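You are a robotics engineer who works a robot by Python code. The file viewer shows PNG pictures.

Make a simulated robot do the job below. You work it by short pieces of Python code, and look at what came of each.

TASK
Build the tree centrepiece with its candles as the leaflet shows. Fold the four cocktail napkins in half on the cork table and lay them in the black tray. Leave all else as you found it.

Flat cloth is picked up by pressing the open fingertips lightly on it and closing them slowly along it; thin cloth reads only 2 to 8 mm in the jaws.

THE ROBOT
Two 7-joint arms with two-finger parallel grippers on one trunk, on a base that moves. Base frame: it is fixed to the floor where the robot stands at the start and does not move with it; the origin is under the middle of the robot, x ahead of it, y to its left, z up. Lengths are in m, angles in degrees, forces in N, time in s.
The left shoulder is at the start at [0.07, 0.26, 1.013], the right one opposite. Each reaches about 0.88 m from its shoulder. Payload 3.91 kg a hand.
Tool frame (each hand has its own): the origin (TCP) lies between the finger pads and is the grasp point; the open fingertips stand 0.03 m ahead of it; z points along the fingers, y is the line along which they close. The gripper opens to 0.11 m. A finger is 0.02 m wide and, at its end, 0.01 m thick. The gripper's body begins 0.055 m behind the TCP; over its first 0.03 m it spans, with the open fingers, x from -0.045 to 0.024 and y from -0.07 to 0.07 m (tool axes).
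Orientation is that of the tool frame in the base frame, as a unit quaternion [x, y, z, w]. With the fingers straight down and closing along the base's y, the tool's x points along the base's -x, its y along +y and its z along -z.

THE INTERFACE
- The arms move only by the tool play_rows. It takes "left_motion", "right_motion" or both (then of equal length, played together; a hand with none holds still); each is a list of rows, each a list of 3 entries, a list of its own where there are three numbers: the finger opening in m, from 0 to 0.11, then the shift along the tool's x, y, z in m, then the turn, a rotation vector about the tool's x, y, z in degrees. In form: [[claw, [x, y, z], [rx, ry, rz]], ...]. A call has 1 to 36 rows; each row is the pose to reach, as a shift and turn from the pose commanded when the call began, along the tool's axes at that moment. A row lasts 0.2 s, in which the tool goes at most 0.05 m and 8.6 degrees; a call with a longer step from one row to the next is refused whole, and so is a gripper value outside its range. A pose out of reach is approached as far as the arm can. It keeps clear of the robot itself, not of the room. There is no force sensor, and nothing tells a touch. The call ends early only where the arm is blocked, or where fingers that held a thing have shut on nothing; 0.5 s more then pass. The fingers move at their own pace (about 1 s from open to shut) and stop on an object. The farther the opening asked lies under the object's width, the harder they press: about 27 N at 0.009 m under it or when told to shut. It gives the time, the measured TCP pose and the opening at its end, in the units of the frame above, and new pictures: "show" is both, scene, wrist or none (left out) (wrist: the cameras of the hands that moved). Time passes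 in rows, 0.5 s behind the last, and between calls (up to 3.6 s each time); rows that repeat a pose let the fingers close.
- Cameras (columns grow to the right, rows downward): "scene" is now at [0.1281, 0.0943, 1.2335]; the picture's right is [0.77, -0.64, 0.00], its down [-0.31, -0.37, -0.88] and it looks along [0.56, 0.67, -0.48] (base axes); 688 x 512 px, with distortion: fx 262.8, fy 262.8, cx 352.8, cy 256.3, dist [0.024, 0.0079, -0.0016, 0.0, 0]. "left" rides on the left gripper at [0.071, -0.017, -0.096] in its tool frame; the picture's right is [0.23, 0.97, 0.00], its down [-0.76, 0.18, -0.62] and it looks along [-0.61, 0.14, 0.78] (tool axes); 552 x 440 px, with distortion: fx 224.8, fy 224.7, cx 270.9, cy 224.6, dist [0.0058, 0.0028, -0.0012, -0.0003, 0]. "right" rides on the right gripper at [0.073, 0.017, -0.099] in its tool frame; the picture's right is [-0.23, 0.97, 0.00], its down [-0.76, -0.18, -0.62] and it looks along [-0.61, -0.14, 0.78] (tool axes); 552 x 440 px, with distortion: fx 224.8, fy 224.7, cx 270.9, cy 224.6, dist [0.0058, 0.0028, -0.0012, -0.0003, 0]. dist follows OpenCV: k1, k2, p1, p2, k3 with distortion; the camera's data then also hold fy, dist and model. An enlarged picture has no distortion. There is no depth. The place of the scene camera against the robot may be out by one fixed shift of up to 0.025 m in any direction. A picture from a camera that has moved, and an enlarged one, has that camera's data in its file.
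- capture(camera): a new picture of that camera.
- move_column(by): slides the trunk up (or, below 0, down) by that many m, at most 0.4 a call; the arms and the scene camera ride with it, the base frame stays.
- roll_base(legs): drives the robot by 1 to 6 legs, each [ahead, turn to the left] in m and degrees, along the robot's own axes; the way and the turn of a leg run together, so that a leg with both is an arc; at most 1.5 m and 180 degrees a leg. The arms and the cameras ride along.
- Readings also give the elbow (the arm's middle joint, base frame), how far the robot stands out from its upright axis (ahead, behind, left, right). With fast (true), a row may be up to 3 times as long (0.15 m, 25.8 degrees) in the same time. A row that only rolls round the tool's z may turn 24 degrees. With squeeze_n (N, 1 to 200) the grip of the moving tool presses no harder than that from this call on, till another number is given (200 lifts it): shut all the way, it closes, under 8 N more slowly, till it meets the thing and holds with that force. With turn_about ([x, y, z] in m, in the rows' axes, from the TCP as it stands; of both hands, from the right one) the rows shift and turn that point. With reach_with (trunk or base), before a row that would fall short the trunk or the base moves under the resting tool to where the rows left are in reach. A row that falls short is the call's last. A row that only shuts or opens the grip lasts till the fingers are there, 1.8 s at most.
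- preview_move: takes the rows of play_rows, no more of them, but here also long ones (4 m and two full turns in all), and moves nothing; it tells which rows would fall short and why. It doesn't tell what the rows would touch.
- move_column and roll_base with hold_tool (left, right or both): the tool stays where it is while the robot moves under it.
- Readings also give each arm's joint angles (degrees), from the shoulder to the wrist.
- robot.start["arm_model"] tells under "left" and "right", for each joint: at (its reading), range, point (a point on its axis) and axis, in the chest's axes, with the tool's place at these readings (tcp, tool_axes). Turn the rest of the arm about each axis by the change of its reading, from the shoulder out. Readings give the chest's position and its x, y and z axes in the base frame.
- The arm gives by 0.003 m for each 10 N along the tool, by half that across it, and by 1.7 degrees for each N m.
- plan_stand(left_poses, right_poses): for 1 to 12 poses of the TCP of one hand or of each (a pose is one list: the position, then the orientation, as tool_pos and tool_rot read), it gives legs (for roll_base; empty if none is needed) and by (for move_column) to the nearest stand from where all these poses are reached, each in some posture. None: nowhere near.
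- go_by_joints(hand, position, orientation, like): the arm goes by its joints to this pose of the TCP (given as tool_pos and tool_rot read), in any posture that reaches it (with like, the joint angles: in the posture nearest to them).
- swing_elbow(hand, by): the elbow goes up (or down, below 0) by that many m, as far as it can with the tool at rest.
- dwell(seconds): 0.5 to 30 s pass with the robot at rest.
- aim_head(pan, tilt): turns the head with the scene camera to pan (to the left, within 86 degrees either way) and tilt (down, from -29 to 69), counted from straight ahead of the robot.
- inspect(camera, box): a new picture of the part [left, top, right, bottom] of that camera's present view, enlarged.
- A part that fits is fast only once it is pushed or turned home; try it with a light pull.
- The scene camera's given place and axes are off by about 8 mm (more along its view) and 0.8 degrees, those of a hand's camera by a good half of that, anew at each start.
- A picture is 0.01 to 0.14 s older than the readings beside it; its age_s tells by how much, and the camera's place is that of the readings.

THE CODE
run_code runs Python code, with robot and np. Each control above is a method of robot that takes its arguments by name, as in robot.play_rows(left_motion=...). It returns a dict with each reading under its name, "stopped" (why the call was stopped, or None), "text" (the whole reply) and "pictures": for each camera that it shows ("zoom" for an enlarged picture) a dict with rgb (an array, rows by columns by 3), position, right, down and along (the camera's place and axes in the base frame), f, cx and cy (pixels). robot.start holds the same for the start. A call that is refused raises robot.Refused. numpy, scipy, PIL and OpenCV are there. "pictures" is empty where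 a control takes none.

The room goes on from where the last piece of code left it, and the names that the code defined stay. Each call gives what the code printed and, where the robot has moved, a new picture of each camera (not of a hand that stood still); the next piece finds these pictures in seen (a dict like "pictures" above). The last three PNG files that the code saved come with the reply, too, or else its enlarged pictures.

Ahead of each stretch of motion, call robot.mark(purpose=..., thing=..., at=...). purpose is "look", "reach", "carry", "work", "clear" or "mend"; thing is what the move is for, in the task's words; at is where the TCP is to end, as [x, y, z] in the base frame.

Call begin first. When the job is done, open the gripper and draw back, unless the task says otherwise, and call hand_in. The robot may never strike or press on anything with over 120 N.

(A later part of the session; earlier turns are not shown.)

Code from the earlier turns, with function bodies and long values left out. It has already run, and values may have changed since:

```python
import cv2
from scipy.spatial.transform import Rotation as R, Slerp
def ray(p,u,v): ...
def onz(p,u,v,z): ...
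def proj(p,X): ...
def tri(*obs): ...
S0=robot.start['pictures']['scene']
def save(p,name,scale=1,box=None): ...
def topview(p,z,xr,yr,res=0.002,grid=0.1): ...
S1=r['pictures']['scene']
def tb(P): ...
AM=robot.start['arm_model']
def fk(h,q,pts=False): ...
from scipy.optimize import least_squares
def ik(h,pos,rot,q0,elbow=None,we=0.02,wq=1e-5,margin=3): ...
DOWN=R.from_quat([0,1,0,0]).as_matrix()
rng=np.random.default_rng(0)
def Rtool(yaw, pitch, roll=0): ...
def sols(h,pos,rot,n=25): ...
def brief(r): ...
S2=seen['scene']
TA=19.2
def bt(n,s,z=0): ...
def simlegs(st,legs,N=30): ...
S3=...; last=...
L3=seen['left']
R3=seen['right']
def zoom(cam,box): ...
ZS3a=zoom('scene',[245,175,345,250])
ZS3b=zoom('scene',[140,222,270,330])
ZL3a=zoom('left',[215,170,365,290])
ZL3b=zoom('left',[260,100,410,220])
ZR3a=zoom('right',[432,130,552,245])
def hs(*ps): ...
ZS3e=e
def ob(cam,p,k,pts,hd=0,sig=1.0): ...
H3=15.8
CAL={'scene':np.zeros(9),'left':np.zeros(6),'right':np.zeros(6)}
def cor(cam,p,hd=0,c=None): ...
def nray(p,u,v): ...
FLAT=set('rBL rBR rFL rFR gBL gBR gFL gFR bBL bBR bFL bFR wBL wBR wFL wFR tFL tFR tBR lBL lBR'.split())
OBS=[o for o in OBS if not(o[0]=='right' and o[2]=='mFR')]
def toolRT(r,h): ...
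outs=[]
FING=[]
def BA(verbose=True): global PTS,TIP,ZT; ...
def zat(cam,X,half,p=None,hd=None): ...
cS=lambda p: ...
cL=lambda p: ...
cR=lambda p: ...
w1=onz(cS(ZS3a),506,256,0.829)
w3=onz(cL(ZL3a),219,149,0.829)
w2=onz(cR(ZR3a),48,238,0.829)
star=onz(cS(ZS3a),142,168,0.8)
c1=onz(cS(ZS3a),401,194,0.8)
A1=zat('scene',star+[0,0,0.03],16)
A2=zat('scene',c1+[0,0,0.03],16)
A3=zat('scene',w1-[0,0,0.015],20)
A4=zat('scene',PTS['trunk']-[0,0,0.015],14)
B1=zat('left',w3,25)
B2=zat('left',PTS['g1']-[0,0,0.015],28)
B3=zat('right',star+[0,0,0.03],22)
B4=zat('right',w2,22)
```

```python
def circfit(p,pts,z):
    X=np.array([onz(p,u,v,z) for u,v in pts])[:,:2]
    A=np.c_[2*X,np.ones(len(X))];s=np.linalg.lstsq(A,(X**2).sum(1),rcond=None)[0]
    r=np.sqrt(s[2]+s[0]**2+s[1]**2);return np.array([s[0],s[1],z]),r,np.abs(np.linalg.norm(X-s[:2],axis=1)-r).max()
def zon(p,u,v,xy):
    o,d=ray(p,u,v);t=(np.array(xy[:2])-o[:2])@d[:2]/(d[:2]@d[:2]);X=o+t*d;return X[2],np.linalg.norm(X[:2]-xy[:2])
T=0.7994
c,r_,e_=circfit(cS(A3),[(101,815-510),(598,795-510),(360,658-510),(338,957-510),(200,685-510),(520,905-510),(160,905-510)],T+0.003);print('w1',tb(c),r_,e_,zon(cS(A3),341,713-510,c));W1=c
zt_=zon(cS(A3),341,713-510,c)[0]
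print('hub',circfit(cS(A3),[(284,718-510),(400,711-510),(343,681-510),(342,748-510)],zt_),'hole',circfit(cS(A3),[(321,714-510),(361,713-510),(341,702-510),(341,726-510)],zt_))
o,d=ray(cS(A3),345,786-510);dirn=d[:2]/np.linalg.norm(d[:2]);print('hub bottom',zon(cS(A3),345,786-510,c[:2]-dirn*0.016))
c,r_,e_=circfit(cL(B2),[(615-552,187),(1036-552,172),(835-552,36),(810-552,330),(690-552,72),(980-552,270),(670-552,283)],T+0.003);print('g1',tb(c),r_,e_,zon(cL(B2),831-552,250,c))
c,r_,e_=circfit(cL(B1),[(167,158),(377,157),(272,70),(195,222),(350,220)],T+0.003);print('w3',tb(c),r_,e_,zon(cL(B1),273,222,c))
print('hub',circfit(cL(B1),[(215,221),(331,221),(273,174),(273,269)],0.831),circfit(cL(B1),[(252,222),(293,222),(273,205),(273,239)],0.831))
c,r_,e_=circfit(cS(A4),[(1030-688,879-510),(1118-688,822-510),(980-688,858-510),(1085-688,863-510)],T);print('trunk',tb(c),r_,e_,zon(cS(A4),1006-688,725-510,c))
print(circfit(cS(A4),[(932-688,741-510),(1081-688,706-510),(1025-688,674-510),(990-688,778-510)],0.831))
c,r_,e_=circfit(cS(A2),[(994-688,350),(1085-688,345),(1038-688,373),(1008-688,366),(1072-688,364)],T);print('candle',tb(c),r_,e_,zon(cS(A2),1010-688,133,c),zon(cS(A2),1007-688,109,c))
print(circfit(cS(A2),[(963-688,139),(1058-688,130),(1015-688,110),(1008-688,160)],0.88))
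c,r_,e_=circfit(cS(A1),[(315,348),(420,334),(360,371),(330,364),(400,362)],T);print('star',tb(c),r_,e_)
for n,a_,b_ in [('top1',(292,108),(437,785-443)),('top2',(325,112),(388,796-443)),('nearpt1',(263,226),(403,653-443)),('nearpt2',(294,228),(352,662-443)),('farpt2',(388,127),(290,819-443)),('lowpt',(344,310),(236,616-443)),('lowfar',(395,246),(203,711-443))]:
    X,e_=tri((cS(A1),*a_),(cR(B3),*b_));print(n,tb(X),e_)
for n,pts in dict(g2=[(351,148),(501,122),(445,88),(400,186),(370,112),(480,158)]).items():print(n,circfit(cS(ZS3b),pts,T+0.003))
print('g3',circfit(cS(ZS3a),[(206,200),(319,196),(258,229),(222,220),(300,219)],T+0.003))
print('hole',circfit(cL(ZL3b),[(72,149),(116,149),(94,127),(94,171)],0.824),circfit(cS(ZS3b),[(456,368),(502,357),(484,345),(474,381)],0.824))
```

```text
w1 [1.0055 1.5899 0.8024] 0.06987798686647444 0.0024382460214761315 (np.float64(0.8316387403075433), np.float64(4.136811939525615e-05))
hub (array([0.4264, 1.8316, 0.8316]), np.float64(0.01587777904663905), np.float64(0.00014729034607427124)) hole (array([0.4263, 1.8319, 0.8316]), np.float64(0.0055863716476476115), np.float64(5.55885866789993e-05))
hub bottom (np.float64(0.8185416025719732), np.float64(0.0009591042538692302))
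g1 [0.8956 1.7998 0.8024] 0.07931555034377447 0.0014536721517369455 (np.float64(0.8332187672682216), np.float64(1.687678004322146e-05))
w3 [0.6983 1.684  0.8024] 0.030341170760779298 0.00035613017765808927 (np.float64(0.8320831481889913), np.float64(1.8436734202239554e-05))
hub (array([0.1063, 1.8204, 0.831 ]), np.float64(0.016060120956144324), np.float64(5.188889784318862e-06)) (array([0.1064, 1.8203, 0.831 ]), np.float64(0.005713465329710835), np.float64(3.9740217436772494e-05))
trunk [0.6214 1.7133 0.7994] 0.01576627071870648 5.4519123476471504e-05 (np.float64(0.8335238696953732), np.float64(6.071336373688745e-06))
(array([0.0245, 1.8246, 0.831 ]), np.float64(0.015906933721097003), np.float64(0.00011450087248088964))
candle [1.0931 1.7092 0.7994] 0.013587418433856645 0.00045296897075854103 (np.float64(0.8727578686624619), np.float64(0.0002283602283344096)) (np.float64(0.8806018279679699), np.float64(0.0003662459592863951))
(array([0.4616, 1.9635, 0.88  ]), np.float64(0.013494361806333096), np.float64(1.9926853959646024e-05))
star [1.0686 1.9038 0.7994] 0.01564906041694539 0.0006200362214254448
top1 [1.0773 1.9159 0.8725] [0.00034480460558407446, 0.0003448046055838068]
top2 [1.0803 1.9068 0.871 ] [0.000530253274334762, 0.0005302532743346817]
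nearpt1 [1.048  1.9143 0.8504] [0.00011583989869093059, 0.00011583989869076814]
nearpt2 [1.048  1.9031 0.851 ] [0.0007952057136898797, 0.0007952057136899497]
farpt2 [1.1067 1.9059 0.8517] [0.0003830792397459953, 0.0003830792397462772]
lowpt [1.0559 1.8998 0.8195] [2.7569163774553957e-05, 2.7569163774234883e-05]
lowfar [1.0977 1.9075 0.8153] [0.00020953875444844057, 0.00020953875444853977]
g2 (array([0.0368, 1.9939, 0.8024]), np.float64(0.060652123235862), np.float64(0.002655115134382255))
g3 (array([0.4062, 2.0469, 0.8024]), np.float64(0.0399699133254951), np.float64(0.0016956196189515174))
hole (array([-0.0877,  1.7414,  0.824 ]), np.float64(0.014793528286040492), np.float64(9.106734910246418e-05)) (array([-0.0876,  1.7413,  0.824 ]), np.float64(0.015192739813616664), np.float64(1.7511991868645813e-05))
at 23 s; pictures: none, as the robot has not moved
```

```python
for h in ('left','right'):
    m=AM[h];Rm=np.eye(3);ax=[]
    for i in range(7):
        a_=np.array(m['axis'][i]);ax.append(Rm@a_);Rm=Rm@R.from_rotvec(a_/np.linalg.norm(a_)*np.radians(-m['at'][i])).as_matrix()
    print(h,np.array(ax).round(2).tolist())
print('wall',[tb(onz(cS(S3),u/2,v/2,0)) for u,v in [(315,935),(400,815),(470,710)]],[tb(onz(cor('scene',S2,57.3),u,v,0)) for u,v in [(430,306),(620,380)]])
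print('sill',[ (tb(tri((cS(S3),*a_),(cor('scene',S1,0),*b_))[0]),tri((cS(S3),*a_),(cor('scene',S1,0),*b_))[1]) for a_,b_ in [((60,287),(268,143))]])
print('wainscot corner',tb(tri((cS(S3),221,85),(cor('scene',S0,0),163,101))[0]))
print('table back',[tb(onz(cS(A1),u,v,T)) for u,v in [(390,182),(680,232),(270,235),(10,500)]])
print('leaflet foot',tb(onz(cS(ZS3e),927/1.6,491/1.6,T+0.002)))
print('candle2',[tb(onz(cL(B1),u,v,z)) for u,v,z in [(54,175,T),(40,325,T+0.074)]])
print('tray',[tb(onz(cS(S3),u/2,v/2,T+0.025)) for u,v in [(714,420),(865,457),(826,566)]])
C1=zoom('left',[225,185,295,255]);C2=zoom('scene',[0,250,110,350])
save(hs(C1,C2),'a.png')
```

```text
left [[0.0, -1.0, -0.0], [1.0, 0.0, 0.0], [-0.0, -0.0, 1.0], [0.0, -1.0, -0.0], [1.0, 0.0, 0.0], [0.0, -1.0, -0.0], [-0.0, -0.0, 1.0]]
right [[0.0, -1.0, -0.0], [-1.0, 0.0, -0.0], [-0.0, 0.0, -1.0], [0.0, -1.0, -0.0], [-1.0, -0.0, 0.0], [0.0, -1.0, -0.0], [0.0, 0.0, -1.0]]
wall [array([0.0403, 2.0385, 0.    ]), array([0.2874, 2.0262, 0.    ]), array([0.5764, 2.0223, 0.    ])] [array([-0.4644,  2.0326,  0.    ]), array([0.7868, 2.0435, 0.    ])]
sill [(array([0.3144, 1.9963, 0.9831]), [0.0033984382819146064, 0.003398438281914529])]
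wainscot corner [1.207  2.0786 1.238 ]
table back [array([1.153 , 1.9452, 0.7994]), array([1.1547, 1.8425, 0.7994]), array([1.1132, 1.965 , 0.7994]), array([0.9629, 1.9608, 0.7994])]
leaflet foot [0.6776 1.1945 0.8014]
candle2 [array([0.7154, 1.6233, 0.7994]), array([0.7129, 1.6236, 0.8734])]
tray [array([1.0891, 1.4347, 0.8244]), array([1.0574, 1.0884, 0.8244]), array([0.7318, 1.1262, 0.8244])]
at 23 s; pictures: a.png
```

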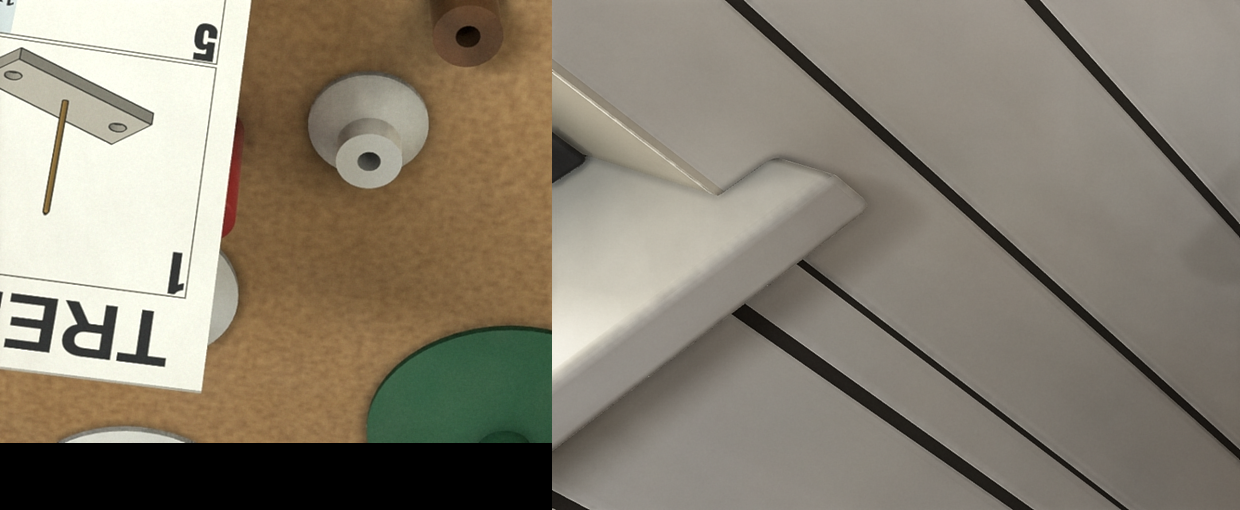

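```python
AX={'left':np.array([[0,-1,0],[1,0,0],[0,0,1],[0,-1,0],[1,0,0],[0,-1,0],[0,0,1.]]),'right':np.array([[0,-1,0],[-1,0,0],[0,0,-1],[0,-1,0],[-1,0,0],[0,-1,0],[0,0,-1.]])}
def PP(h):
    s=1 if h=='left' else -1
    return np.array([[.07,.26*s,0],[.07,.26*s,0],[.07,.26*s,-.113],[.101,.26*s,-.378],[.07,.26*s,-.6103],[.07,.26*s,-.688],[.07,.26*s,-.743],[.07,.26*s,-.878]])
def rod(a,t):
    K=np.array([[0,-a[2],a[1]],[a[2],0,-a[0]],[-a[1],a[0],0]]);return np.eye(3)+np.sin(t)[:,None,None]*K+(1-np.cos(t))[:,None,None]*(K@K)
def fkb(h,Q):
    Q=np.radians(np.atleast_2d(Q));N=len(Q);P=PP(h);Rm=np.tile(np.eye(3),(N,1,1));p=np.tile(P[0],(N,1));pts=[];axs=[]
    for i in range(7):
        pts.append(p);axs.append(Rm@AX[h][i]);Rm=Rm@rod(AX[h][i],Q[:,i]);p=p+Rm@(P[i+1]-P[i])
    return p,Rm@DOWN,np.stack(pts,1),np.stack(axs,1)
print(fkb('left',AM['left']['at'])[0],AM['left']['tcp'],fkb('right',AM['right']['at'])[0],AM['right']['tcp'])
def boxedges(lo,hi):
    c=np.array([[x,y,z] for x in (lo[0],hi[0]) for y in (lo[1],hi[1]) for z in (lo[2],hi[2])])
    return [(c[i],c[j]) for i in range(8) for j in range(i) if bin(i^j).count('1')==1]
def overlay(z,h,r):
    im=z['rgb'].copy();p,Rm=toolRT(r,h);sy=-1 if h=='left' else 1
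    for lo,hi,col in [((-.045,-.07,-.085),(.024,.07,-.055),(255,0,0)),((-.045,-.06,-.12),(.03,.06,-.085),(0,255,0)),((.055,sy*.02-.025,-.135),(.105,sy*.02+.025,-.085),(0,255,255))]:
        for a_,b_ in boxedges(lo,hi):
            uv=proj(z,[p+Rm@a_,p+Rm@b_]).round().astype(int);cv2.line(im,tuple(uv[0].tolist()),tuple(uv[1].tolist()),col,1)
    for zz,rr in ((-.13,.04),(-.16,.045),(-.19,.05)):
        t=np.linspace(0,6.3,30);uv=proj(z,p+np.c_[rr*np.cos(t),rr*np.sin(t),0*t+zz]@Rm.T).round().astype(np.int32);cv2.polylines(im,[uv],True,(255,255,0),1)
    return im
D1=zoom('scene',[290,0,510,230]);D2=zoom('scene',[0,0,210,230])
save(np.hstack([overlay(cS(D1),'right',last),overlay(cS(D2),'left',last)]),'a.png')
im=overlay(cor('scene',S1,0),'left',robot.start)
_,_,pts,_=fkb('left',robot.start['left_joint angles']);pts=pts[0]+robot.start['chest position'];cc=cor('scene',S1,0)
for X,rr in ((pts[0],.07),(pts[2],.06),(pts[3],.075),((pts[3]+pts[4])/2,.05),(pts[4],.055),(pts[5],.055)):
    u,v=proj(cc,X)[0];dep=(X-cc['position'])@cc['along'];cv2.circle(im,(int(u),int(v)),int(rr/dep*262),(255,0,255),1)
save(im,'b.png',2)
```

```text
[[ 0.4059  0.5023 -0.0732]] [0.4056, 0.5025, -0.0725] [[ 0.4481  0.0891 -0.0023]] [0.448, 0.0886, -0.0017]
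at 23 s; pictures: a.png, b.png
```

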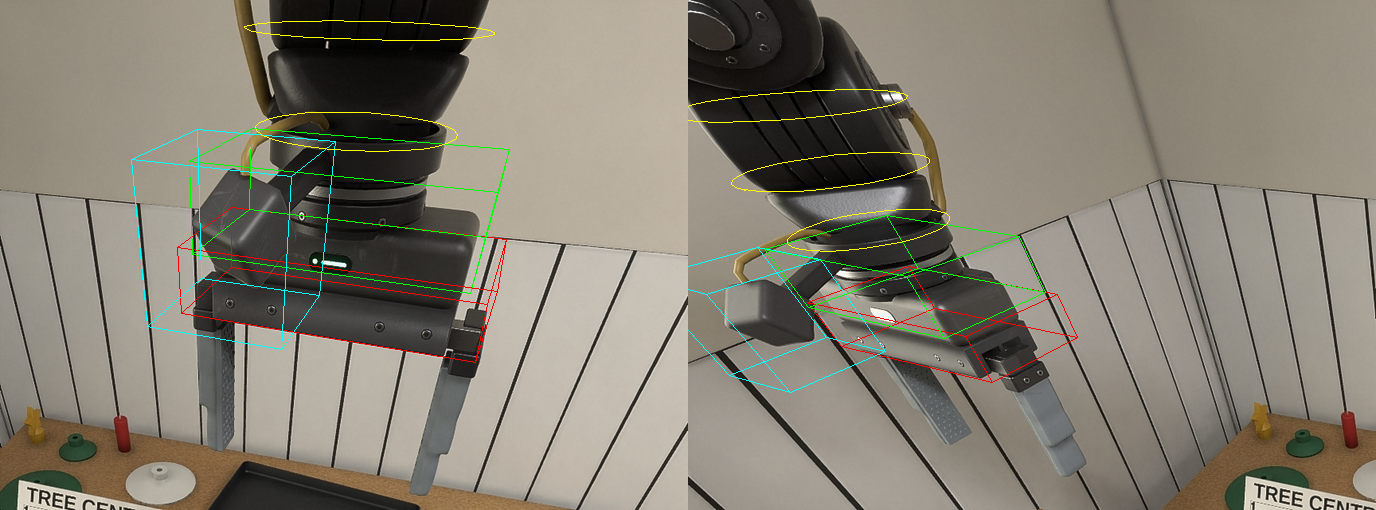

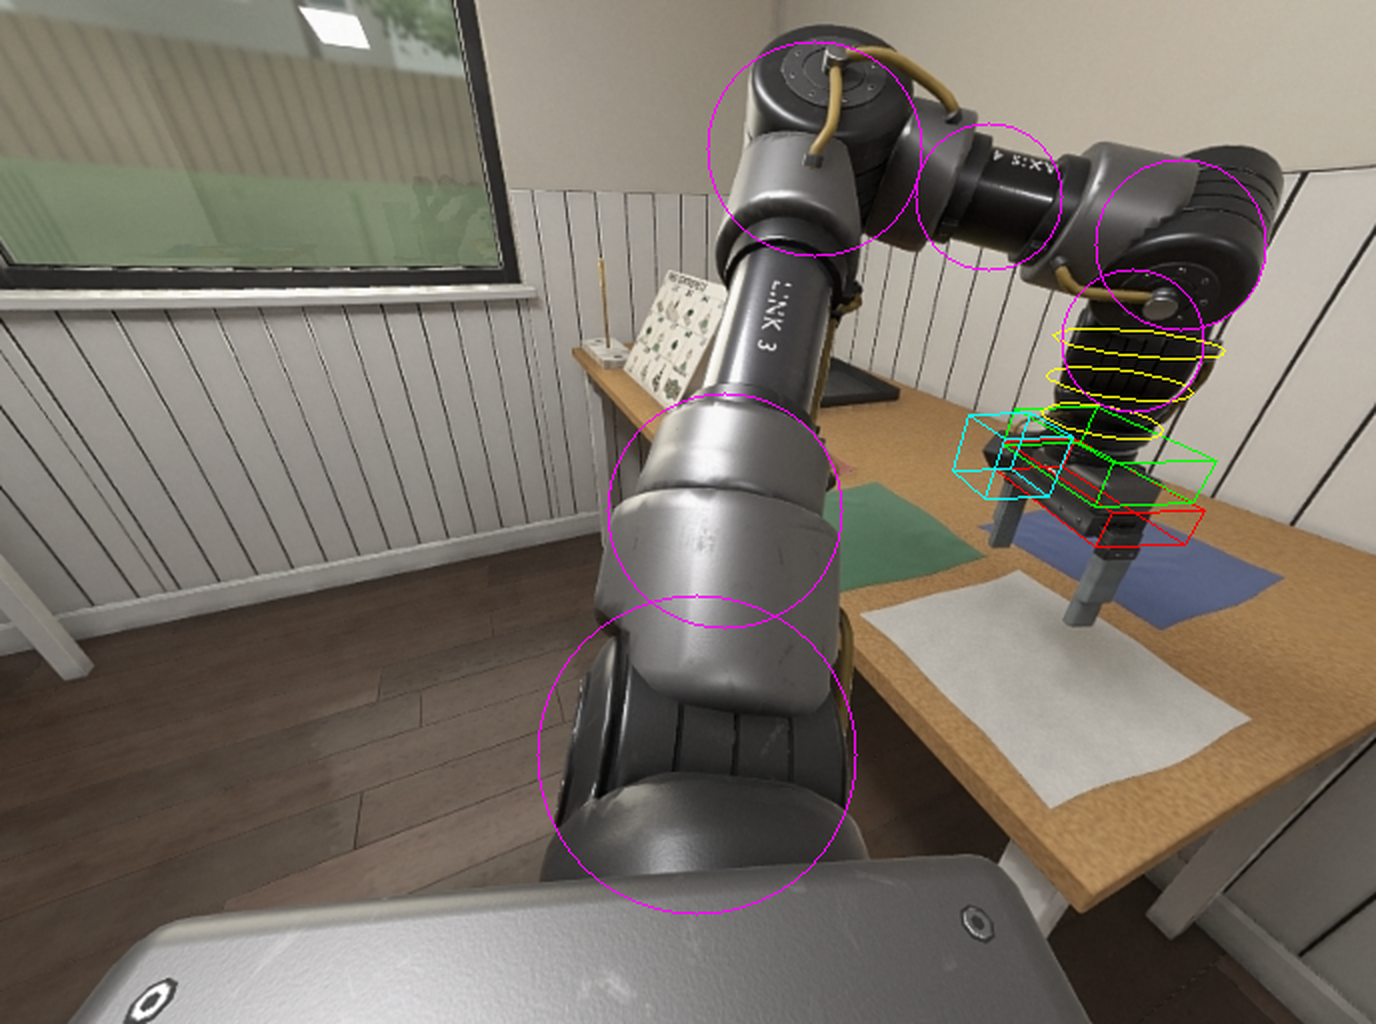

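```python
import time,os
print(os.cpu_count())
RNG={h:np.array(AM[h]['range']) for h in AM}
def toolsph(h,op=0.05):
    sy=-1 if h=='left' else 1
    S=[(0,0,-.15,.045),(0,0,-.12,.038),(.081,sy*.019,-.108,.025),(.05,sy*.01,-.12,.014)]
    for x in(-.025,.004):
        for y in(-.045,-.0225,0,.0225,.045):S.append((x,y,-.075,.021))
    yy=max(.06,op/2+.016)
    for x in(-.043,.022):
        for y in(-.06,-.03,0,.03,.06):S.append((x,y,-.057,.002));S.append((x,y,-.093,.002))
    for s_ in(-1,1):
        S.append((0,s_*(op/2+.008),-.045,.012));S.append((0,s_*(op/2+.007),-.02,.011))
    return np.array(S)
def spheres(h,p,Rm,pts,op=0.05):
    T_=toolsph(h,op);C=p[:,None]+np.einsum('nij,kj->nki',Rm,T_[:,:3])
    P0,P2,P3,P4,P5=[pts[:,i] for i in(0,2,3,4,5)]
    A=np.stack([P0,P2,P2*.67+P3*.33,P2*.33+P3*.67,P3,P3*.67+P4*.33,P3*.33+P4*.67,P4,P5],1)
    return np.concatenate([A,C],1),np.concatenate([[.075,.066,.056,.06,.078,.056,.052,.06,.053],T_[:,3]])
def sbox(X,lo,hi):
    d=np.maximum(np.array(lo)-X,X-np.array(hi));return np.linalg.norm(np.maximum(d,0),axis=-1)+np.minimum(d.max(-1),0)
def scyl(X,c,r,z0,z1):
    a=np.hypot(X[...,0]-c[0],X[...,1]-c[1])-r;b=np.maximum(z0-X[...,2],X[...,2]-z1)
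    return np.hypot(np.maximum(a,0),np.maximum(b,0))+np.minimum(np.maximum(a,b),0)
def sleaf(X):
    u=np.array([.151,.262]);L=np.linalg.norm(u);u=u/L
    a=(X[...,0]-.487)*u[0]+(X[...,2]-.8)*u[1];b=-(X[...,0]-.487)*u[1]+(X[...,2]-.8)*u[0]
    d1=sbox(np.stack([a,X[...,1],b],-1),[0,1.194,-.004],[L,1.616,0.001])
    return np.minimum(d1,sbox(X,[.6,1.194,.8],[.68,1.616,.95]))
ROD=np.array([.4885,1.792]);MT=0.8245
PART=dict(trunk=(.623,1.714,.016),g1=(.898,1.801,.08),w1=(1.006,1.59,.07),g2=(.691,1.871,.06),w2=(.828,1.584,.05),g3=(1.057,1.80,.04),w3=(.699,1.684,.03),star=(1.074,1.905,.03),c1=(1.093,1.709,.0135),c2=(.714,1.610,.0135))
ORDER=['trunk','g1','w1','g2','w2','g3','w3','star','c2','c1']
HT=0.033
def sdfs(X,left,nstack=0,skip=()):
    D={'wall':np.minimum(2.03-X[...,1],1.19-X[...,0]),'sill':sbox(X,[-1.2,1.985,.94],[.33,2.1,.99]),'table':sbox(X,[.40,.15,.76],[1.16,1.962,T]),
       'marble':sbox(X,[.432,1.64,T],[.544,1.942,MT]),'rod':scyl(X,ROD,.005,MT,1.078),'leaf':sleaf(X),'tray':sbox(X,[.73,1.08,T],[1.09,1.47,.826])}
    for n in left:
        c=PART[n]
        if n in('c1','c2','star'):D[n]=scyl(X,c,c[2],T,.881)
        else:D[n]=np.minimum(scyl(X,c,.016,T,T+HT),np.minimum(scyl(X,c,c[2],T,T+.008),scyl(X,c,(c[2]+.016)/2,T,T+.016)))
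    for i in range(nstack):
        n=ORDER[i];D['st_'+n]=np.minimum(scyl(X,ROD,PART[n][2],MT+i*HT,MT+i*HT+.008),scyl(X,ROD,(PART[n][2]+.016)/2,MT+i*HT,MT+i*HT+.016))
    for k in skip:D.pop(k,None)
    return D
def manifold(h,pitch,up,N=400000):
    lim=RNG[h];Q=rng.uniform(lim[:,0]+4,lim[:,1]-4,(N,7));Q[:,3]=rng.uniform(18,140,N);Q[:,5:]=0
    p,Rm,pts,ax=fkb(h,Q);z0=Rm[:,:,2];z1=np.cross(ax[:,5],z0)
    a,b=z0[:,2],z1[:,2];rr=np.hypot(a,b);c=-np.sin(np.radians(pitch))/rr;ok=np.abs(c)<=1
    Q=Q[ok];t=np.arctan2(b[ok],a[ok])+rng.choice([-1,1],ok.sum())*np.arccos(c[ok]);Q[:,5]=(np.degrees(t)+180)%360-180
    Q=Q[np.abs(Q[:,5])<110];p,Rm,pts,ax=fkb(h,Q);x0=Rm[:,:,0];x1=np.cross(ax[:,6],x0)
    t=np.degrees(np.arctan2(x1[:,2],x0[:,2]))+(0 if up else 180);Q[:,6]=(t+180)%360-180;Q=Q[np.abs(Q[:,6])<167]
    p,Rm,pts,ax=fkb(h,Q);C,r_=spheres(h,p,Rm,pts)
    dself=(scyl(C[:,3:],(0,0),.14,-.9,.3)-r_[3:]).min(1);ok=dself>0.01
    g=p+Rm[:,:,2]*0.022
    return dict(Q=Q[ok],g=g[ok],C=C[ok].astype(np.float32),r=r_,yaw=np.degrees(np.arctan2(Rm[ok,1,2],Rm[ok,0,2])))
t0=time.time();MF={}
for key in (('left',46,False),('left',38,True),('right',46,False),('right',38,True)):
    MF[key]=manifold(*key,N=700000);print(key,len(MF[key]['Q']),time.time()-t0)
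```

```text
2
('left', 46, False) 220206 3.6701338291168213
('left', 38, True) 255020 7.205175399780273
('right', 46, False) 219632 10.303584098815918
('right', 38, True) 256060 13.693798303604126
at 23 s; pictures: none, as the robot has not moved
```

```python
def standmap(M,target,hd,left,nstack=0,skip=(),nmax=0.25):
    Rz=R.from_euler('z',hd,degrees=True).as_matrix();B=np.array(target)-M['g']@Rz.T
    ok=(B[:,0]<nmax)&(B[:,0]>-.25)&(B[:,1]>1.15)&(B[:,1]<1.72)&(B[:,2]>.85)&(B[:,2]<1.425)
    i=np.where(ok)[0]
    if len(i)==0:return i,B[i],np.zeros(0)
    X=M['C'][i]@Rz.T.astype(np.float32)+B[i,None].astype(np.float32)
    D=sdfs(X,left,nstack,skip);d=np.min([v for v in D.values()],0)-M['r']
    cl=np.minimum(d[:,:9].min(1),d[:,9:].min(1)*2.5)
    return i,B[i],cl
def grid(B,cl):
    G=np.full((10,11),-1.);a=((B[:,0]+.25)/.05).astype(int).clip(0,9);b=((B[:,1]-1.17)/.05).astype(int).clip(0,10)
    np.maximum.at(G,(a,b),cl);return G
def targets():
    L=[]
    for k,n in enumerate(ORDER[:5]):L.append((n,[*PART[n][:2],T+.028],ORDER[k+1:],k))
    L.append(('top',[*ROD,1.115],ORDER[2:],1));L.append(('bot',[*ROD,MT+.025],ORDER[1:],0));L.append(('bot2',[*ROD,MT+.061],ORDER[2:],1))
    return L
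def showmaps(key,hds):
    rows=[]
    for hd in hds:
        row=[]
        for n,tg,left,ns in targets():
            i,B,cl=standmap(MF[key],tg,hd,left,ns);G=grid(B,cl)[::-1,::-1]
            im=np.zeros((10,11,3),np.uint8);im[G>-.5]=(70,0,0);im[G>0]=(160,80,0);im[G>.015]=(200,200,0);im[G>.03]=(0,200,0)
            im=cv2.resize(im,None,fx=12,fy=12,interpolation=cv2.INTER_NEAREST);im=np.pad(im,((14,2),(2,2),(0,0)),constant_values=255)
            cv2.putText(im,'%s %d'%(n,hd),(2,11),cv2.FONT_HERSHEY_SIMPLEX,.4,(0,0,0),1);row.append(im)
        rows.append(np.hstack(row))
    return np.vstack(rows)
t0=time.time()
save(showmaps(('left',46,False),(-40,-20,0,20,40)),'a.png');save(showmaps(('left',38,True),(-40,-20,0,20,40)),'b.png')
save(np.vstack([showmaps(('right',46,False),(0,25,50,75)),showmaps(('right',38,True),(25,50,75))]),'c.png');print(time.time()-t0)
```

```text
101.12558507919312
at 23 s; pictures: a.png, b.png, c.png
```

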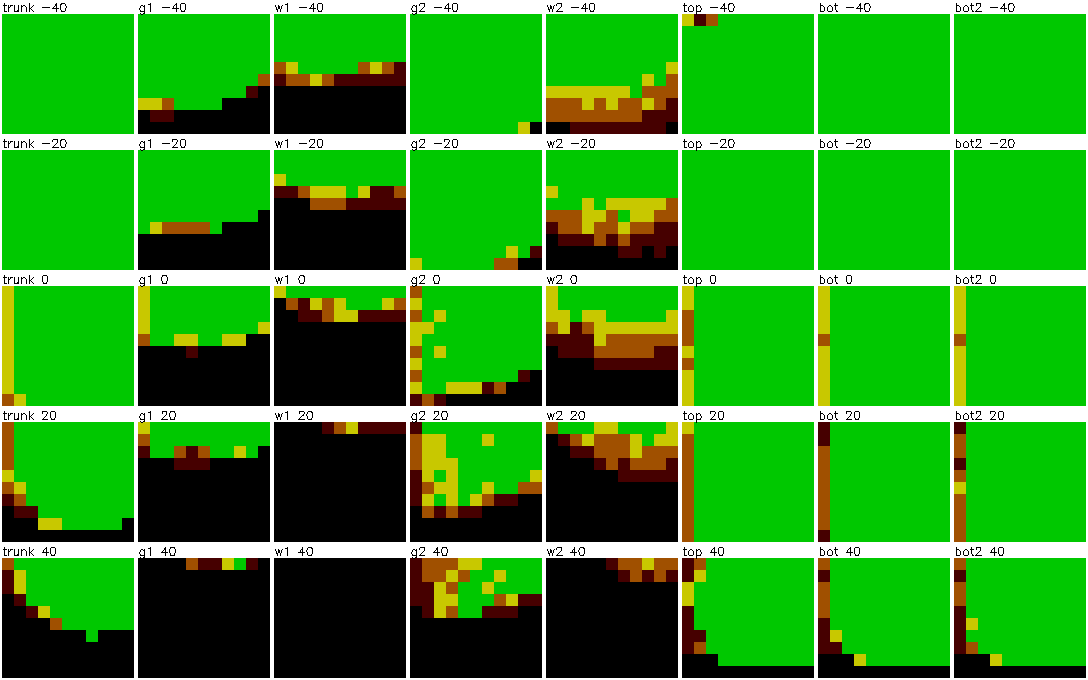

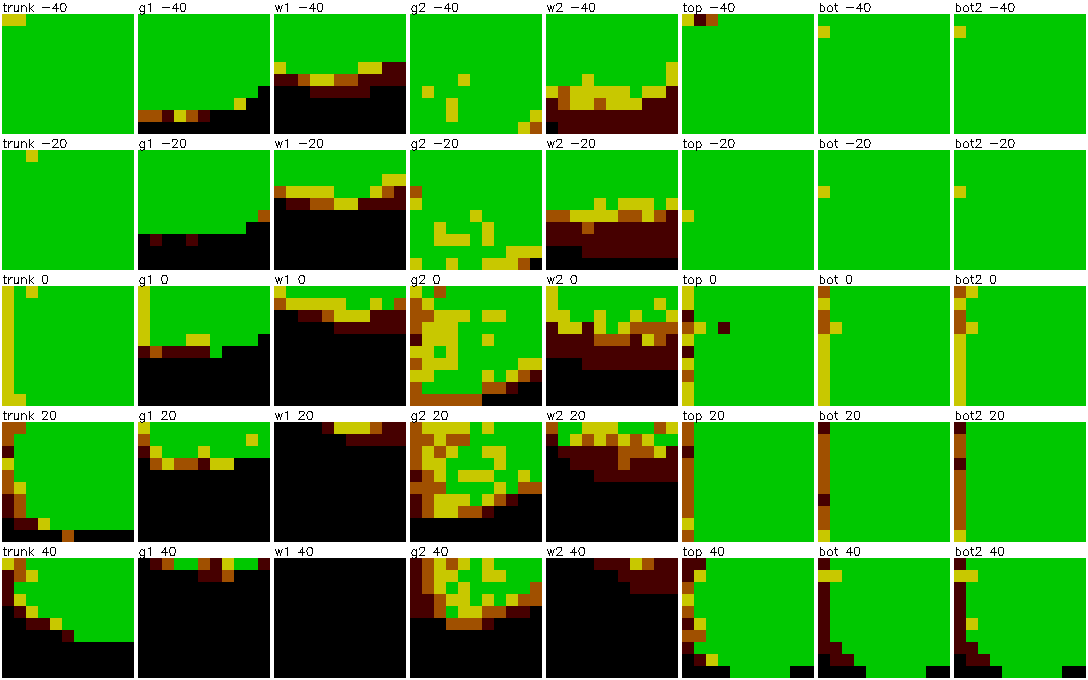

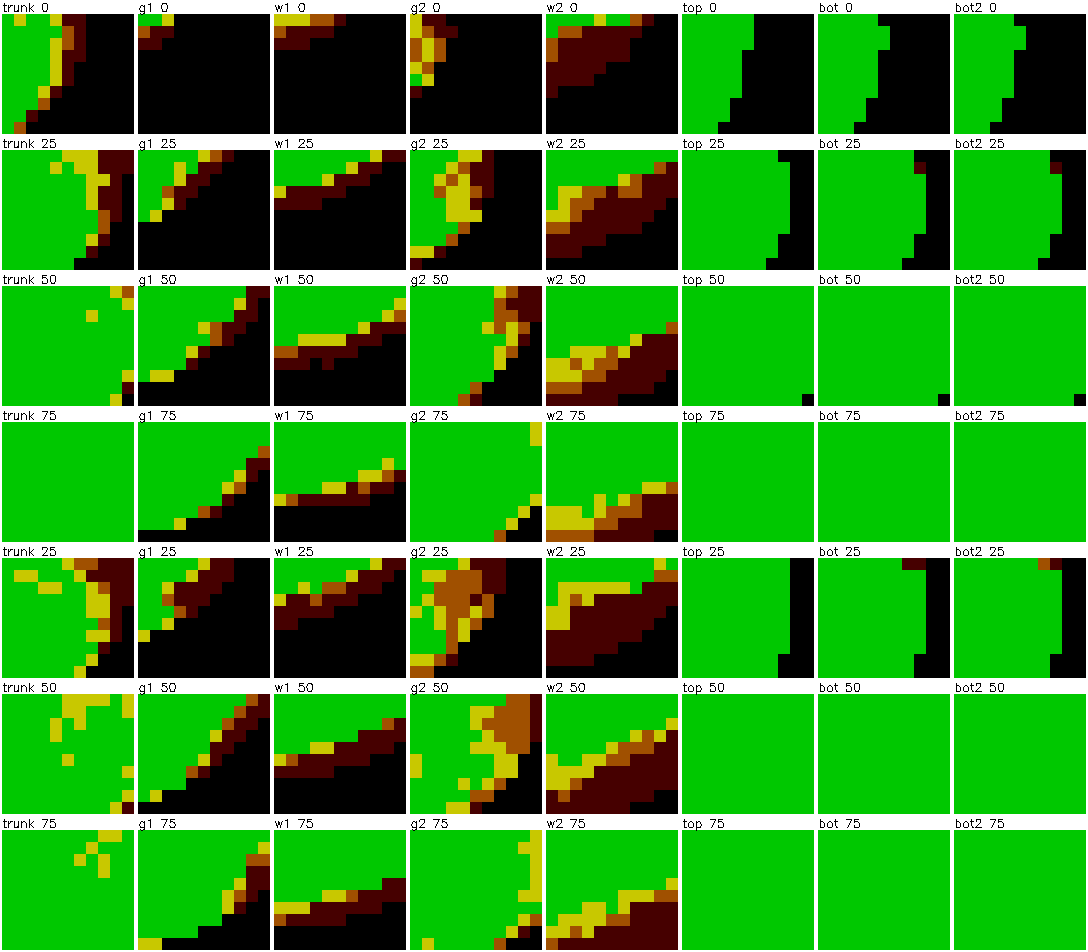

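```python
def ikb(h,pos,rot,Q0,it=60,margin=3,step=0.35):
    Q=np.array(Q0,float);N=len(Q);pos=np.broadcast_to(pos,(N,3));rot=np.broadcast_to(rot,(N,3,3));lo=RNG[h][:,0]+margin;hi=RNG[h][:,1]-margin
    for k in range(it):
        p,Rm,pts,ax=fkb(h,Q);e=np.c_[pos-p,0.25*R.from_matrix(rot@Rm.transpose(0,2,1)).as_rotvec()]
        J=np.concatenate([np.cross(ax,p[:,None]-pts),0.25*ax],2).transpose(0,2,1)
        def sol(J):return np.einsum('nji,nj->ni',J,np.linalg.solve(J@J.transpose(0,2,1)+1e-4*np.eye(6),e[...,None])[...,0])
        dq=sol(J);blk=((Q<=lo+1e-6)&(dq<0))|((Q>=hi-1e-6)&(dq>0))
        if blk.any():dq=sol(J*~blk[:,None,:])
        dq*=np.minimum(1,step/np.maximum(np.abs(dq).max(1),1e-9))[:,None];Q=np.clip(Q+np.degrees(dq),lo,hi)
        if np.abs(e).max()<2e-5:break
    p,Rm,pts,ax=fkb(h,Q);e=np.c_[pos-p,0.25*R.from_matrix(rot@Rm.transpose(0,2,1)).as_rotvec()]
    return Q,np.linalg.norm(e,axis=1)
def Rz(a):return R.from_euler('z',a,degrees=True).as_matrix()
def clear(h,Q,st,left,ns=0,skip=(),op=0.05,detail=False):
    p,Rm,pts,ax=fkb(h,Q);C,r_=spheres(h,p,Rm,pts,op);ds=(scyl(C[:,3:],(0,0),.14,-.9,.3)-r_[3:]).min(1)
    X=C@Rz(st[2]).T+np.array([st[0],st[1],st[3]]);D=sdfs(X,left,ns,skip);ks=list(D);A=np.array([D[k] for k in ks])-r_
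    arm=A[:,:,:9].min(2);tool=A[:,:,9:].min(2)
    if detail:return arm.min(0),tool.min(0),ds,[ks[i] for i in arm.argmin(0)],[ks[i] for i in tool.argmin(0)]
    return arm.min(0),tool.min(0),ds
YAWS=np.arange(-30,226,15)
def scan(h,st,tg,pitch,roll,left,ns,skip=(),n=50,gz=0.022):
    rots=np.repeat(np.array([Rtool(y-st[2],pitch,roll) for y in YAWS]),n,0);g=Rz(-st[2])@(np.array(tg)-[st[0],st[1],st[3]])
    Q0=rng.uniform(RNG[h][:,0],RNG[h][:,1],(len(rots),7));Q,e=ikb(h,g-rots[:,:,2]*gz,rots,Q0,it=35,margin=5,step=.6)
    a,t,ds=clear(h,Q,st,left,ns,skip);ok=(e<1e-3)&(ds>0.01)
    sc=np.where(ok,np.minimum(a,3*t),-1).reshape(len(YAWS),n);return sc,Q.reshape(len(YAWS),n,7)
def alltargets():
    L=[]
    for k,n in enumerate(ORDER):L.append((n,[*PART[n][:2],T+(.028 if k<7 else .05)],ORDER[k+1:],min(k,7)))
    L+= [('top',[*ROD,1.115],ORDER[2:],1),('mid',[*ROD,.98],ORDER[2:],1),('bot',[*ROD,MT+.025],ORDER[1:],0),('hL',[.486,1.91,.87],[],7),('hR',[.49,1.673,.87],[],7)]
    return L
def table(h,st,pitch,roll):
    print(st,pitch,roll);print('      '+' '.join('%4d'%y for y in YAWS))
    for n,tg,left,ns in alltargets():
        sc,Q=scan(h,st,tg,pitch,roll,left,ns,n=30);print('%5s '%n+' '.join('   .' if v<-.9 else '%4d'%(v*1000) for v in sc.max(1)))
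t0=time.time()
table('right',(0.2,1.37,90,1.22),46,0);table('right',(0.2,1.37,90,1.22),38,180);table('right',(0.2,1.45,90,1.3),46,0);print(time.time()-t0)
```

```text
(0.2, 1.37, 90, 1.22) 46 0
       -30  -15    0   15   30   45   60   75   90  105  120  135  150  165  180  195  210  225
trunk    .    .    .    .  -51    .    .    . -131 -185 -126  -71  -22   46   83   71   68   78
   g1   66   96  104  105   93   89   97  108  116  112   94   73   60    .    .    .    .    .
   w1   99  100   43   34  101   68   40   40   40   40   40    .    .    .    .    .    .    .
   g2   32   23    .  -75  -77  -60   41   63   59   46  102  107   99   95   92   55   -3    .
   w2    2  -37  -76  -76  -45    0   27   40   40   40   40   40   60  118  120   90    .  105
   g3   31   69   65   95   78   66    8  -22  -14    .    .    .    .    .    .    .    .    .
   w3  -36    .    .    . -106 -131 -166 -188  -89  -81  -46  -22  -13   34   59   91  109  119
 star    .    .    .   56   69   50   75    .    .    .    .    .    .    .    .    .    .    .
   c2    . -156    .    .    .    .    . -145  -95  -53  -23   19   68  118  135  133  129  114
   c1   73   66  105  104  116  123  113   82   44    .    .    .    .    .    .    .    .    .
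  top    .  146    .  162    .    .    .    .    .    .    .    .  162  162  162  146  111   80
  mid    .   50   50   50    .    .    .    .    .    .    .    .   50   50   50   50   50   50
  bot   50   50    .    .    .    .   41    .    .  -29  -29   -6   24   49   50   50   50   50
   hL    .    .    .    .  -46  -58  -73 -146 -147 -146  -82  -59  -46   -6   27   28   -6  -42
   hR  -46   -2   31    .    .    .    .    .    .    .    .    .    .  -74  -25    3  -46  -55
(0.2, 1.37, 90, 1.22) 38 180
       -30  -15    0   15   30   45   60   75   90  105  120  135  150  165  180  195  210  225
trunk    .    .    .    .    .  -53    .  -98 -185 -185 -110  -59  -23    4   23    .   54   69
   g1   29   77   88   89   72   61   70   80   90   88   79   49    .    .    .    .    .    .
   w1   81   77   72   74   79   59   56   68   78   61   47    .    .    .    .    .    .    .
   g2   22    .    .  -22  -20    0   30   40   16   48   80   93   90   86   72   30    2    .
   w2  -35  -82  -97  -83  -44  -31   12   52   77   55   47   49   65   96   84   62   54    .
   g3   14   59   84   92   93   59    5  -47  -76    .    .    .    .    .    .    .    .    .
   w3    .    .    .    . -113 -147 -200 -183 -134  -78  -42  -36  -14   32   55   84   81   77
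 star    .    .   19   58   83   83   74   30    .    .    .    .    .    .    .    .    .    .
   c2 -106    .    .    .    .    .    . -162  -95  -40   13   71  106  127  127  127  104  121
   c1   57   89   98  119  124  118  104   79   44    .    .    .    .    .    .    .    .    .
  top    .    .  162  162    .    .    .    .    .    .    .    .  152  162  162  141  101   66
  mid    .    .    .   90    .    .    .    .    .    .    .    .   51   88   90   90   90    .
  bot    .    .    .    .    .    .  -56   41    .  -60  -35  -10   21   57   77   77   77   45
   hL    .    .    .    .    .    .  -82 -116 -124 -123  -91  -61  -58   -3   30   23  -16  -62
   hR  -58    .    .    .    .    .    .    .    .    .    .    . -101  -37  -26    7  -58  -58
(0.2, 1.45, 90, 1.3) 46 0
       -30  -15    0   15   30   45   60   75   90  105  120  135  150  165  180  195  210  225
trunk    .    .    .    .  -19  -36 -109 -110 -131 -185 -126  -71  -22   46   83   71   68   78
   g1   78   95  104  114   93   89   97  108  116  115   97   73   60    .    .    .    .    .
   w1  113  100   43   34  101   68   40   40   40   40    .    .    .    .    .    .    .    .
   g2   31   48   20  -75  -77  -60   36   38   49   46  101  120  120  120  106   67   32    1
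   w2    2  -37  -76  -76  -45    0   27   40   40   40   40   40   60  118  120  115  112  120
   g3   44   98  120   96  115   66    8  -22  -14    .    .    .    .    .    .    .    .    .
   w3  -36    .  -43  -50 -106 -131 -166 -188  -89  -81  -46  -22  -13   34   59   91  120  120
 star    .    .   72  110  143  132  104    .    .    .    .    .    .    .    .    .    .    .
   c2 -103 -156 -163 -147 -143 -157 -163 -145  -96  -53  -23   19   68  118  135  133  129  114
   c1  131  149  149  149  149  148  117   82    .    .    .    .    .    .    .    .    .    .
  top  111  108    .    .    .    .    .    .    .    .    .    .    .    .  183  146  111   80
  mid   50   50   50    .    .    .    .    .    .    .    .    .    .   50   50   50   50   50
  bot   50   50    .    .    .    .   36   50   15  -37  -51  -12   26   50   50   50   50   50
   hL    .    .    .    .    .  -58  -73 -146 -147 -146  -82  -59  -46   -6   27   26   -6  -37
   hR  -46   -2    .    .    .    .    .    .    .    .    .  -75 -124  -74  -25    3  -46  -55
4.109656572341919
at 23 s; pictures: none, as the robot has not moved
```

```python
def fam(h,st,tg,yaw,pitch,roll,left,ns,n=150,k=4,skip=(),gz=0.022):
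    rot=Rtool(yaw-st[2],pitch,roll);g=Rz(-st[2])@(np.array(tg)-[st[0],st[1],st[3]])
    Q,e=ikb(h,g-rot[:,2]*gz,rot,rng.uniform(RNG[h][:,0],RNG[h][:,1],(n,7)),it=40,margin=2,step=.6);Q=Q[e<1e-3]
    if len(Q)==0:print('   none');return
    a,t,ds,ka,kt=clear(h,Q,st,left,ns,skip,detail=True);E=fkb(h,Q)[2][:,3]@Rz(st[2]).T+[st[0],st[1],st[3]]
    o=np.argsort(E[:,2])
    for i in o[np.unique(np.linspace(0,len(o)-1,k).round().astype(int))]:print('   ',Q[i].round(0),E[i].round(2),'%.3f %s %.3f %s %.2f'%(a[i],ka[i],t[i],kt[i],ds[i]))
TG={t[0]:t for t in alltargets()}
for st in [(0.2,1.37,90,1.25)]:
  for n,yaw in dict(trunk=200,top=180,bot=185,g1=115,w1=90,g2=150,w2=165,g3=45).items():
    print(n,yaw);fam('right',st,TG[n][1],yaw,42,180,TG[n][2],TG[n][3])
```

```text
trunk 200
    [ 43.  67. -63.  79. -82.  33. 163.] [0.8  1.57 1.13] 0.066 leaf 0.017 w3 0.35
    [ 49.  68. -73.  80. -77.  36. 165.] [0.8  1.57 1.14] 0.076 leaf 0.017 w3 0.35
    [ 61.  69. -94.  83. -66.  41. 170.] [0.8  1.58 1.17] 0.092 leaf 0.017 w3 0.35
    [  87.   31.  145.   80.   77.   36. -119.] [0.67 1.75 1.21] 0.113 w3 0.017 w3 0.32
top 180
    [  61.   67.  -33.  118.  -82.   35. -121.] [0.8  1.6  1.19] 0.099 leaf 0.065 rod 0.35
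    [ -64.  106.   72.  120.  -51.   39. -117.] [0.82 1.56 1.3 ] 0.146 leaf 0.065 rod 0.35
    [ -27.  123.    9.  121.  -11.   42. -111.] [0.77 1.56 1.43] 0.182 rod 0.065 rod 0.33
    [141.  18. 145. 119.  61.  38. -99.] [0.59 1.68 1.51] 0.182 rod 0.065 rod 0.24
bot 185
    [  28.   52.  -29.   94.  -82.   13. -163.] [0.75 1.58 1.05] -0.006 leaf 0.016 rod 0.31
    [  76.   63. -112.  101.  -31.   29. -146.] [0.79 1.63 1.19] 0.093 leaf 0.016 rod 0.35
    [  93.   57. -142.  102.  -11.   31. -138.] [0.77 1.66 1.24] 0.100 rod 0.016 rod 0.35
    [  94.   57. -145.  102.   -8.   31. -137.] [0.77 1.66 1.24] 0.100 rod 0.016 rod 0.35
g1 115
    [  40.   27.   88.   63.   20. -109.   54.] [0.66 1.65 1.  ] -0.038 leaf 0.045 table 0.27
    [  -0.   64.   11.   49.  -65.   20. -162.] [0.8  1.47 1.09] 0.044 leaf 0.045 table 0.33
    [   5.   82.  -48.   64.   -4.   38. -115.] [0.83 1.47 1.18] 0.097 leaf 0.045 table 0.35
    [  70.   79. -142.   60.   35.   34.  -86.] [0.83 1.52 1.2 ] 0.098 w1 0.045 table 0.36
w1 90
    [  26.   40.  111.   63.   24. -109.   51.] [0.73 1.55 1.  ] -0.040 leaf 0.036 tray 0.29
    [ -57.   58.   43.   61.  -36.   32. -138.] [0.79 1.3  1.13] 0.064 leaf 0.036 tray 0.32
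    [  -2.   82. -110.   46.   72.   10.  -54.] [0.83 1.43 1.17] 0.090 tray 0.036 tray 0.35
    [-63.  81. -26.  56.  54.  25. -71.] [0.83 1.39 1.19] 0.090 tray 0.036 tray 0.35
g2 150
    [  24.   57.  -16.   61.  -76.   16. -170.] [0.77 1.55 1.07] 0.018 leaf 0.045 table 0.32
    [  31.   66.  -43.   69.  -55.   29. -157.] [0.8  1.55 1.11] 0.056 leaf 0.045 table 0.34
    [  80.   69. -133.   76.    1.   40. -121.] [0.81 1.59 1.2 ] 0.112 leaf 0.045 table 0.36
    [  86.   67. -144.   76.   10.   39. -115.] [0.8  1.6  1.21] 0.117 table 0.045 table 0.36
w2 165
    [ -3.  79. -33.  48. -82.  57. 143.] [0.83 1.46 1.16] 0.088 leaf 0.038 tray 0.35
    [  65.   91. -129.   69.  -20.   67. -170.] [0.84 1.45 1.23] 0.108 tray 0.038 tray 0.36
    [ -64.   94.  -18.   69.   22.   67. -141.] [0.84 1.47 1.23] 0.108 tray 0.038 tray 0.36
    [ 140.   87.  145.   70.    6.   67. -152.] [0.84 1.46 1.23] 0.108 tray 0.038 tray 0.36
g3 45
    [ 22.  28.  69.  64. -19. -53. 169.] [0.66 1.57 0.96] -0.072 leaf 0.021 c1 0.25
    [  -6.   54.   23.   63.  -28.  -29. -117.] [0.77 1.45 1.04] 0.005 leaf 0.021 c1 0.31
    [ 21.  81. -62.  65.  -7. -16. -64.] [0.83 1.48 1.17] 0.096 leaf 0.021 c1 0.35
    [  82.   78. -145.   65.    4.  -16.  -43.] [0.83 1.53 1.21] 0.109 c1 0.021 c1 0.36
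at 23 s; pictures: none, as the robot has not moved
```

```python
def stand(r):
    c=tb(r['chest position']);ax=np.array(r['chest axes'])[0]
    return np.array([c[0],c[1],np.degrees(np.arctan2(ax[1],ax[0]))-TA,c[2]])
st=stand(last);print(st,last['chest axes'])
goal=np.array([0.2,1.385,84])
s_=least_squares(lambda x:np.r_[(simlegs(st[:3],[[x[0],x[1]],[x[2],x[3]]])[-1]-goal)*[1,1,.01],1e-2*(x[0]-x[2])],[.18,45,.18,40]).x
legs=[[round(s_[0],3),round(s_[1],1)],[round(s_[2],3),round(s_[3],1)]];print(legs)
p=simlegs(st[:3],legs);hh=np.radians(p[:,2]);print('left hand max s',(p[:,1]+0.45*np.sin(hh)+0.575*np.cos(hh)).max())
robot.mark(purpose='reach',thing='trunk of the tree centrepiece',at=bt(0.16,1.84,1.36).tolist())
r=robot.roll_base(legs=legs)
if not r['stopped']:r=robot.aim_head(pan=-35,tilt=52)
last=r;brief(r);print(stand(r))
```

```text
[-0.0425  1.1415 -3.3443  1.3625] [[0.9619, 0.2732, -0.0001], [-0.2732, 0.9619, -0.0003], [0.0, 0.0003, 1.0]]
[[np.float64(0.19), np.float64(52.8)], [np.float64(0.19), np.float64(34.5)]]
left hand max s 1.9378179941324851
time_s 29.9
stopped None
left_tool_pos [-0.8462, 1.6548, 1.2894]
left_tool_rot [0.783, -0.623, 0.0, 0.0]
left_opening 0.11
left_joint angles [-14.8, 130.6, 12.8, 111.0, -68.3, 33.8, 127.8]
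left_elbow [-0.83, 1.41, 1.598]
right_tool_pos [-0.4524, 1.7899, 1.3603]
right_tool_rot [0.783, -0.623, 0.0, 0.0]
right_opening 0.11
right_joint angles [144.5, -15.2, -118.8, 81.3, -49.7, 57.9, -165.5]
right_elbow [-0.199, 1.685, 1.645]
robot x, y, heading [-0.2616, 1.3739, 103.1]
chest position [-0.2648, 1.3728, 1.3625]
trunk travel left (down, up) [-0.873, 0.067]
stands out [0.5, 0.28, 0.63, 0.33]
head pan, tilt [-35.0, 52.0]
[ 0.2014  1.3835 83.7787  1.3625]
at 30 s; pictures: scene, right, left
```

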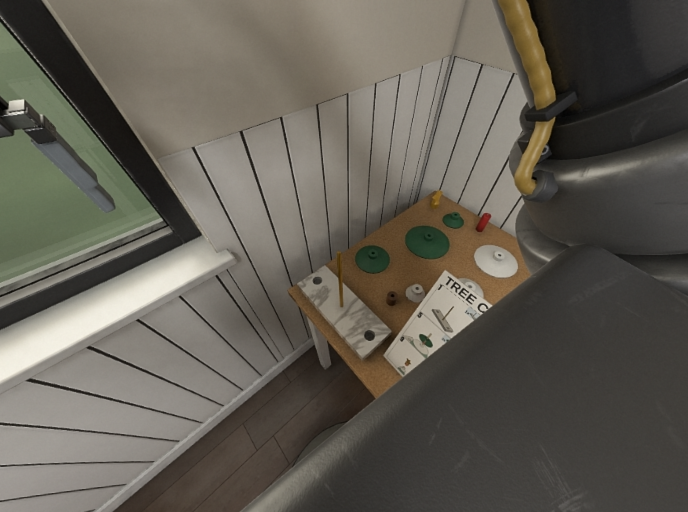

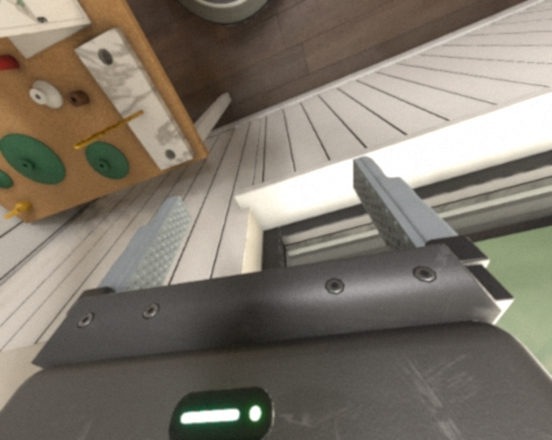

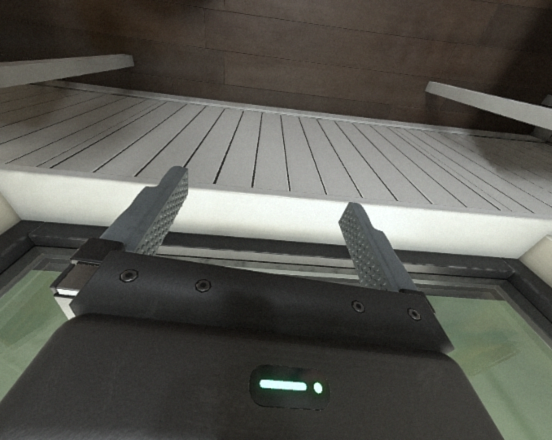

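```python
S4=seen['scene'];R4=seen['right'];H4=stand(last)[2]+TA
ZS4a=zoom('scene',[285,240,425,365]);ZS4b=zoom('scene',[395,180,535,305])
ZR4a=zoom('right',[0,15,210,190]);ZR4b=zoom('right',[0,0,110,125]);ZR4c=zoom('right',[0,110,130,230])
save(hs(ZS4a,ZS4b),'a.png');save(ZR4a,'b.png',2);save(hs(ZR4b,ZR4c),'c.png')
```

```text
at 30 s; pictures: a.png, b.png, c.png
```

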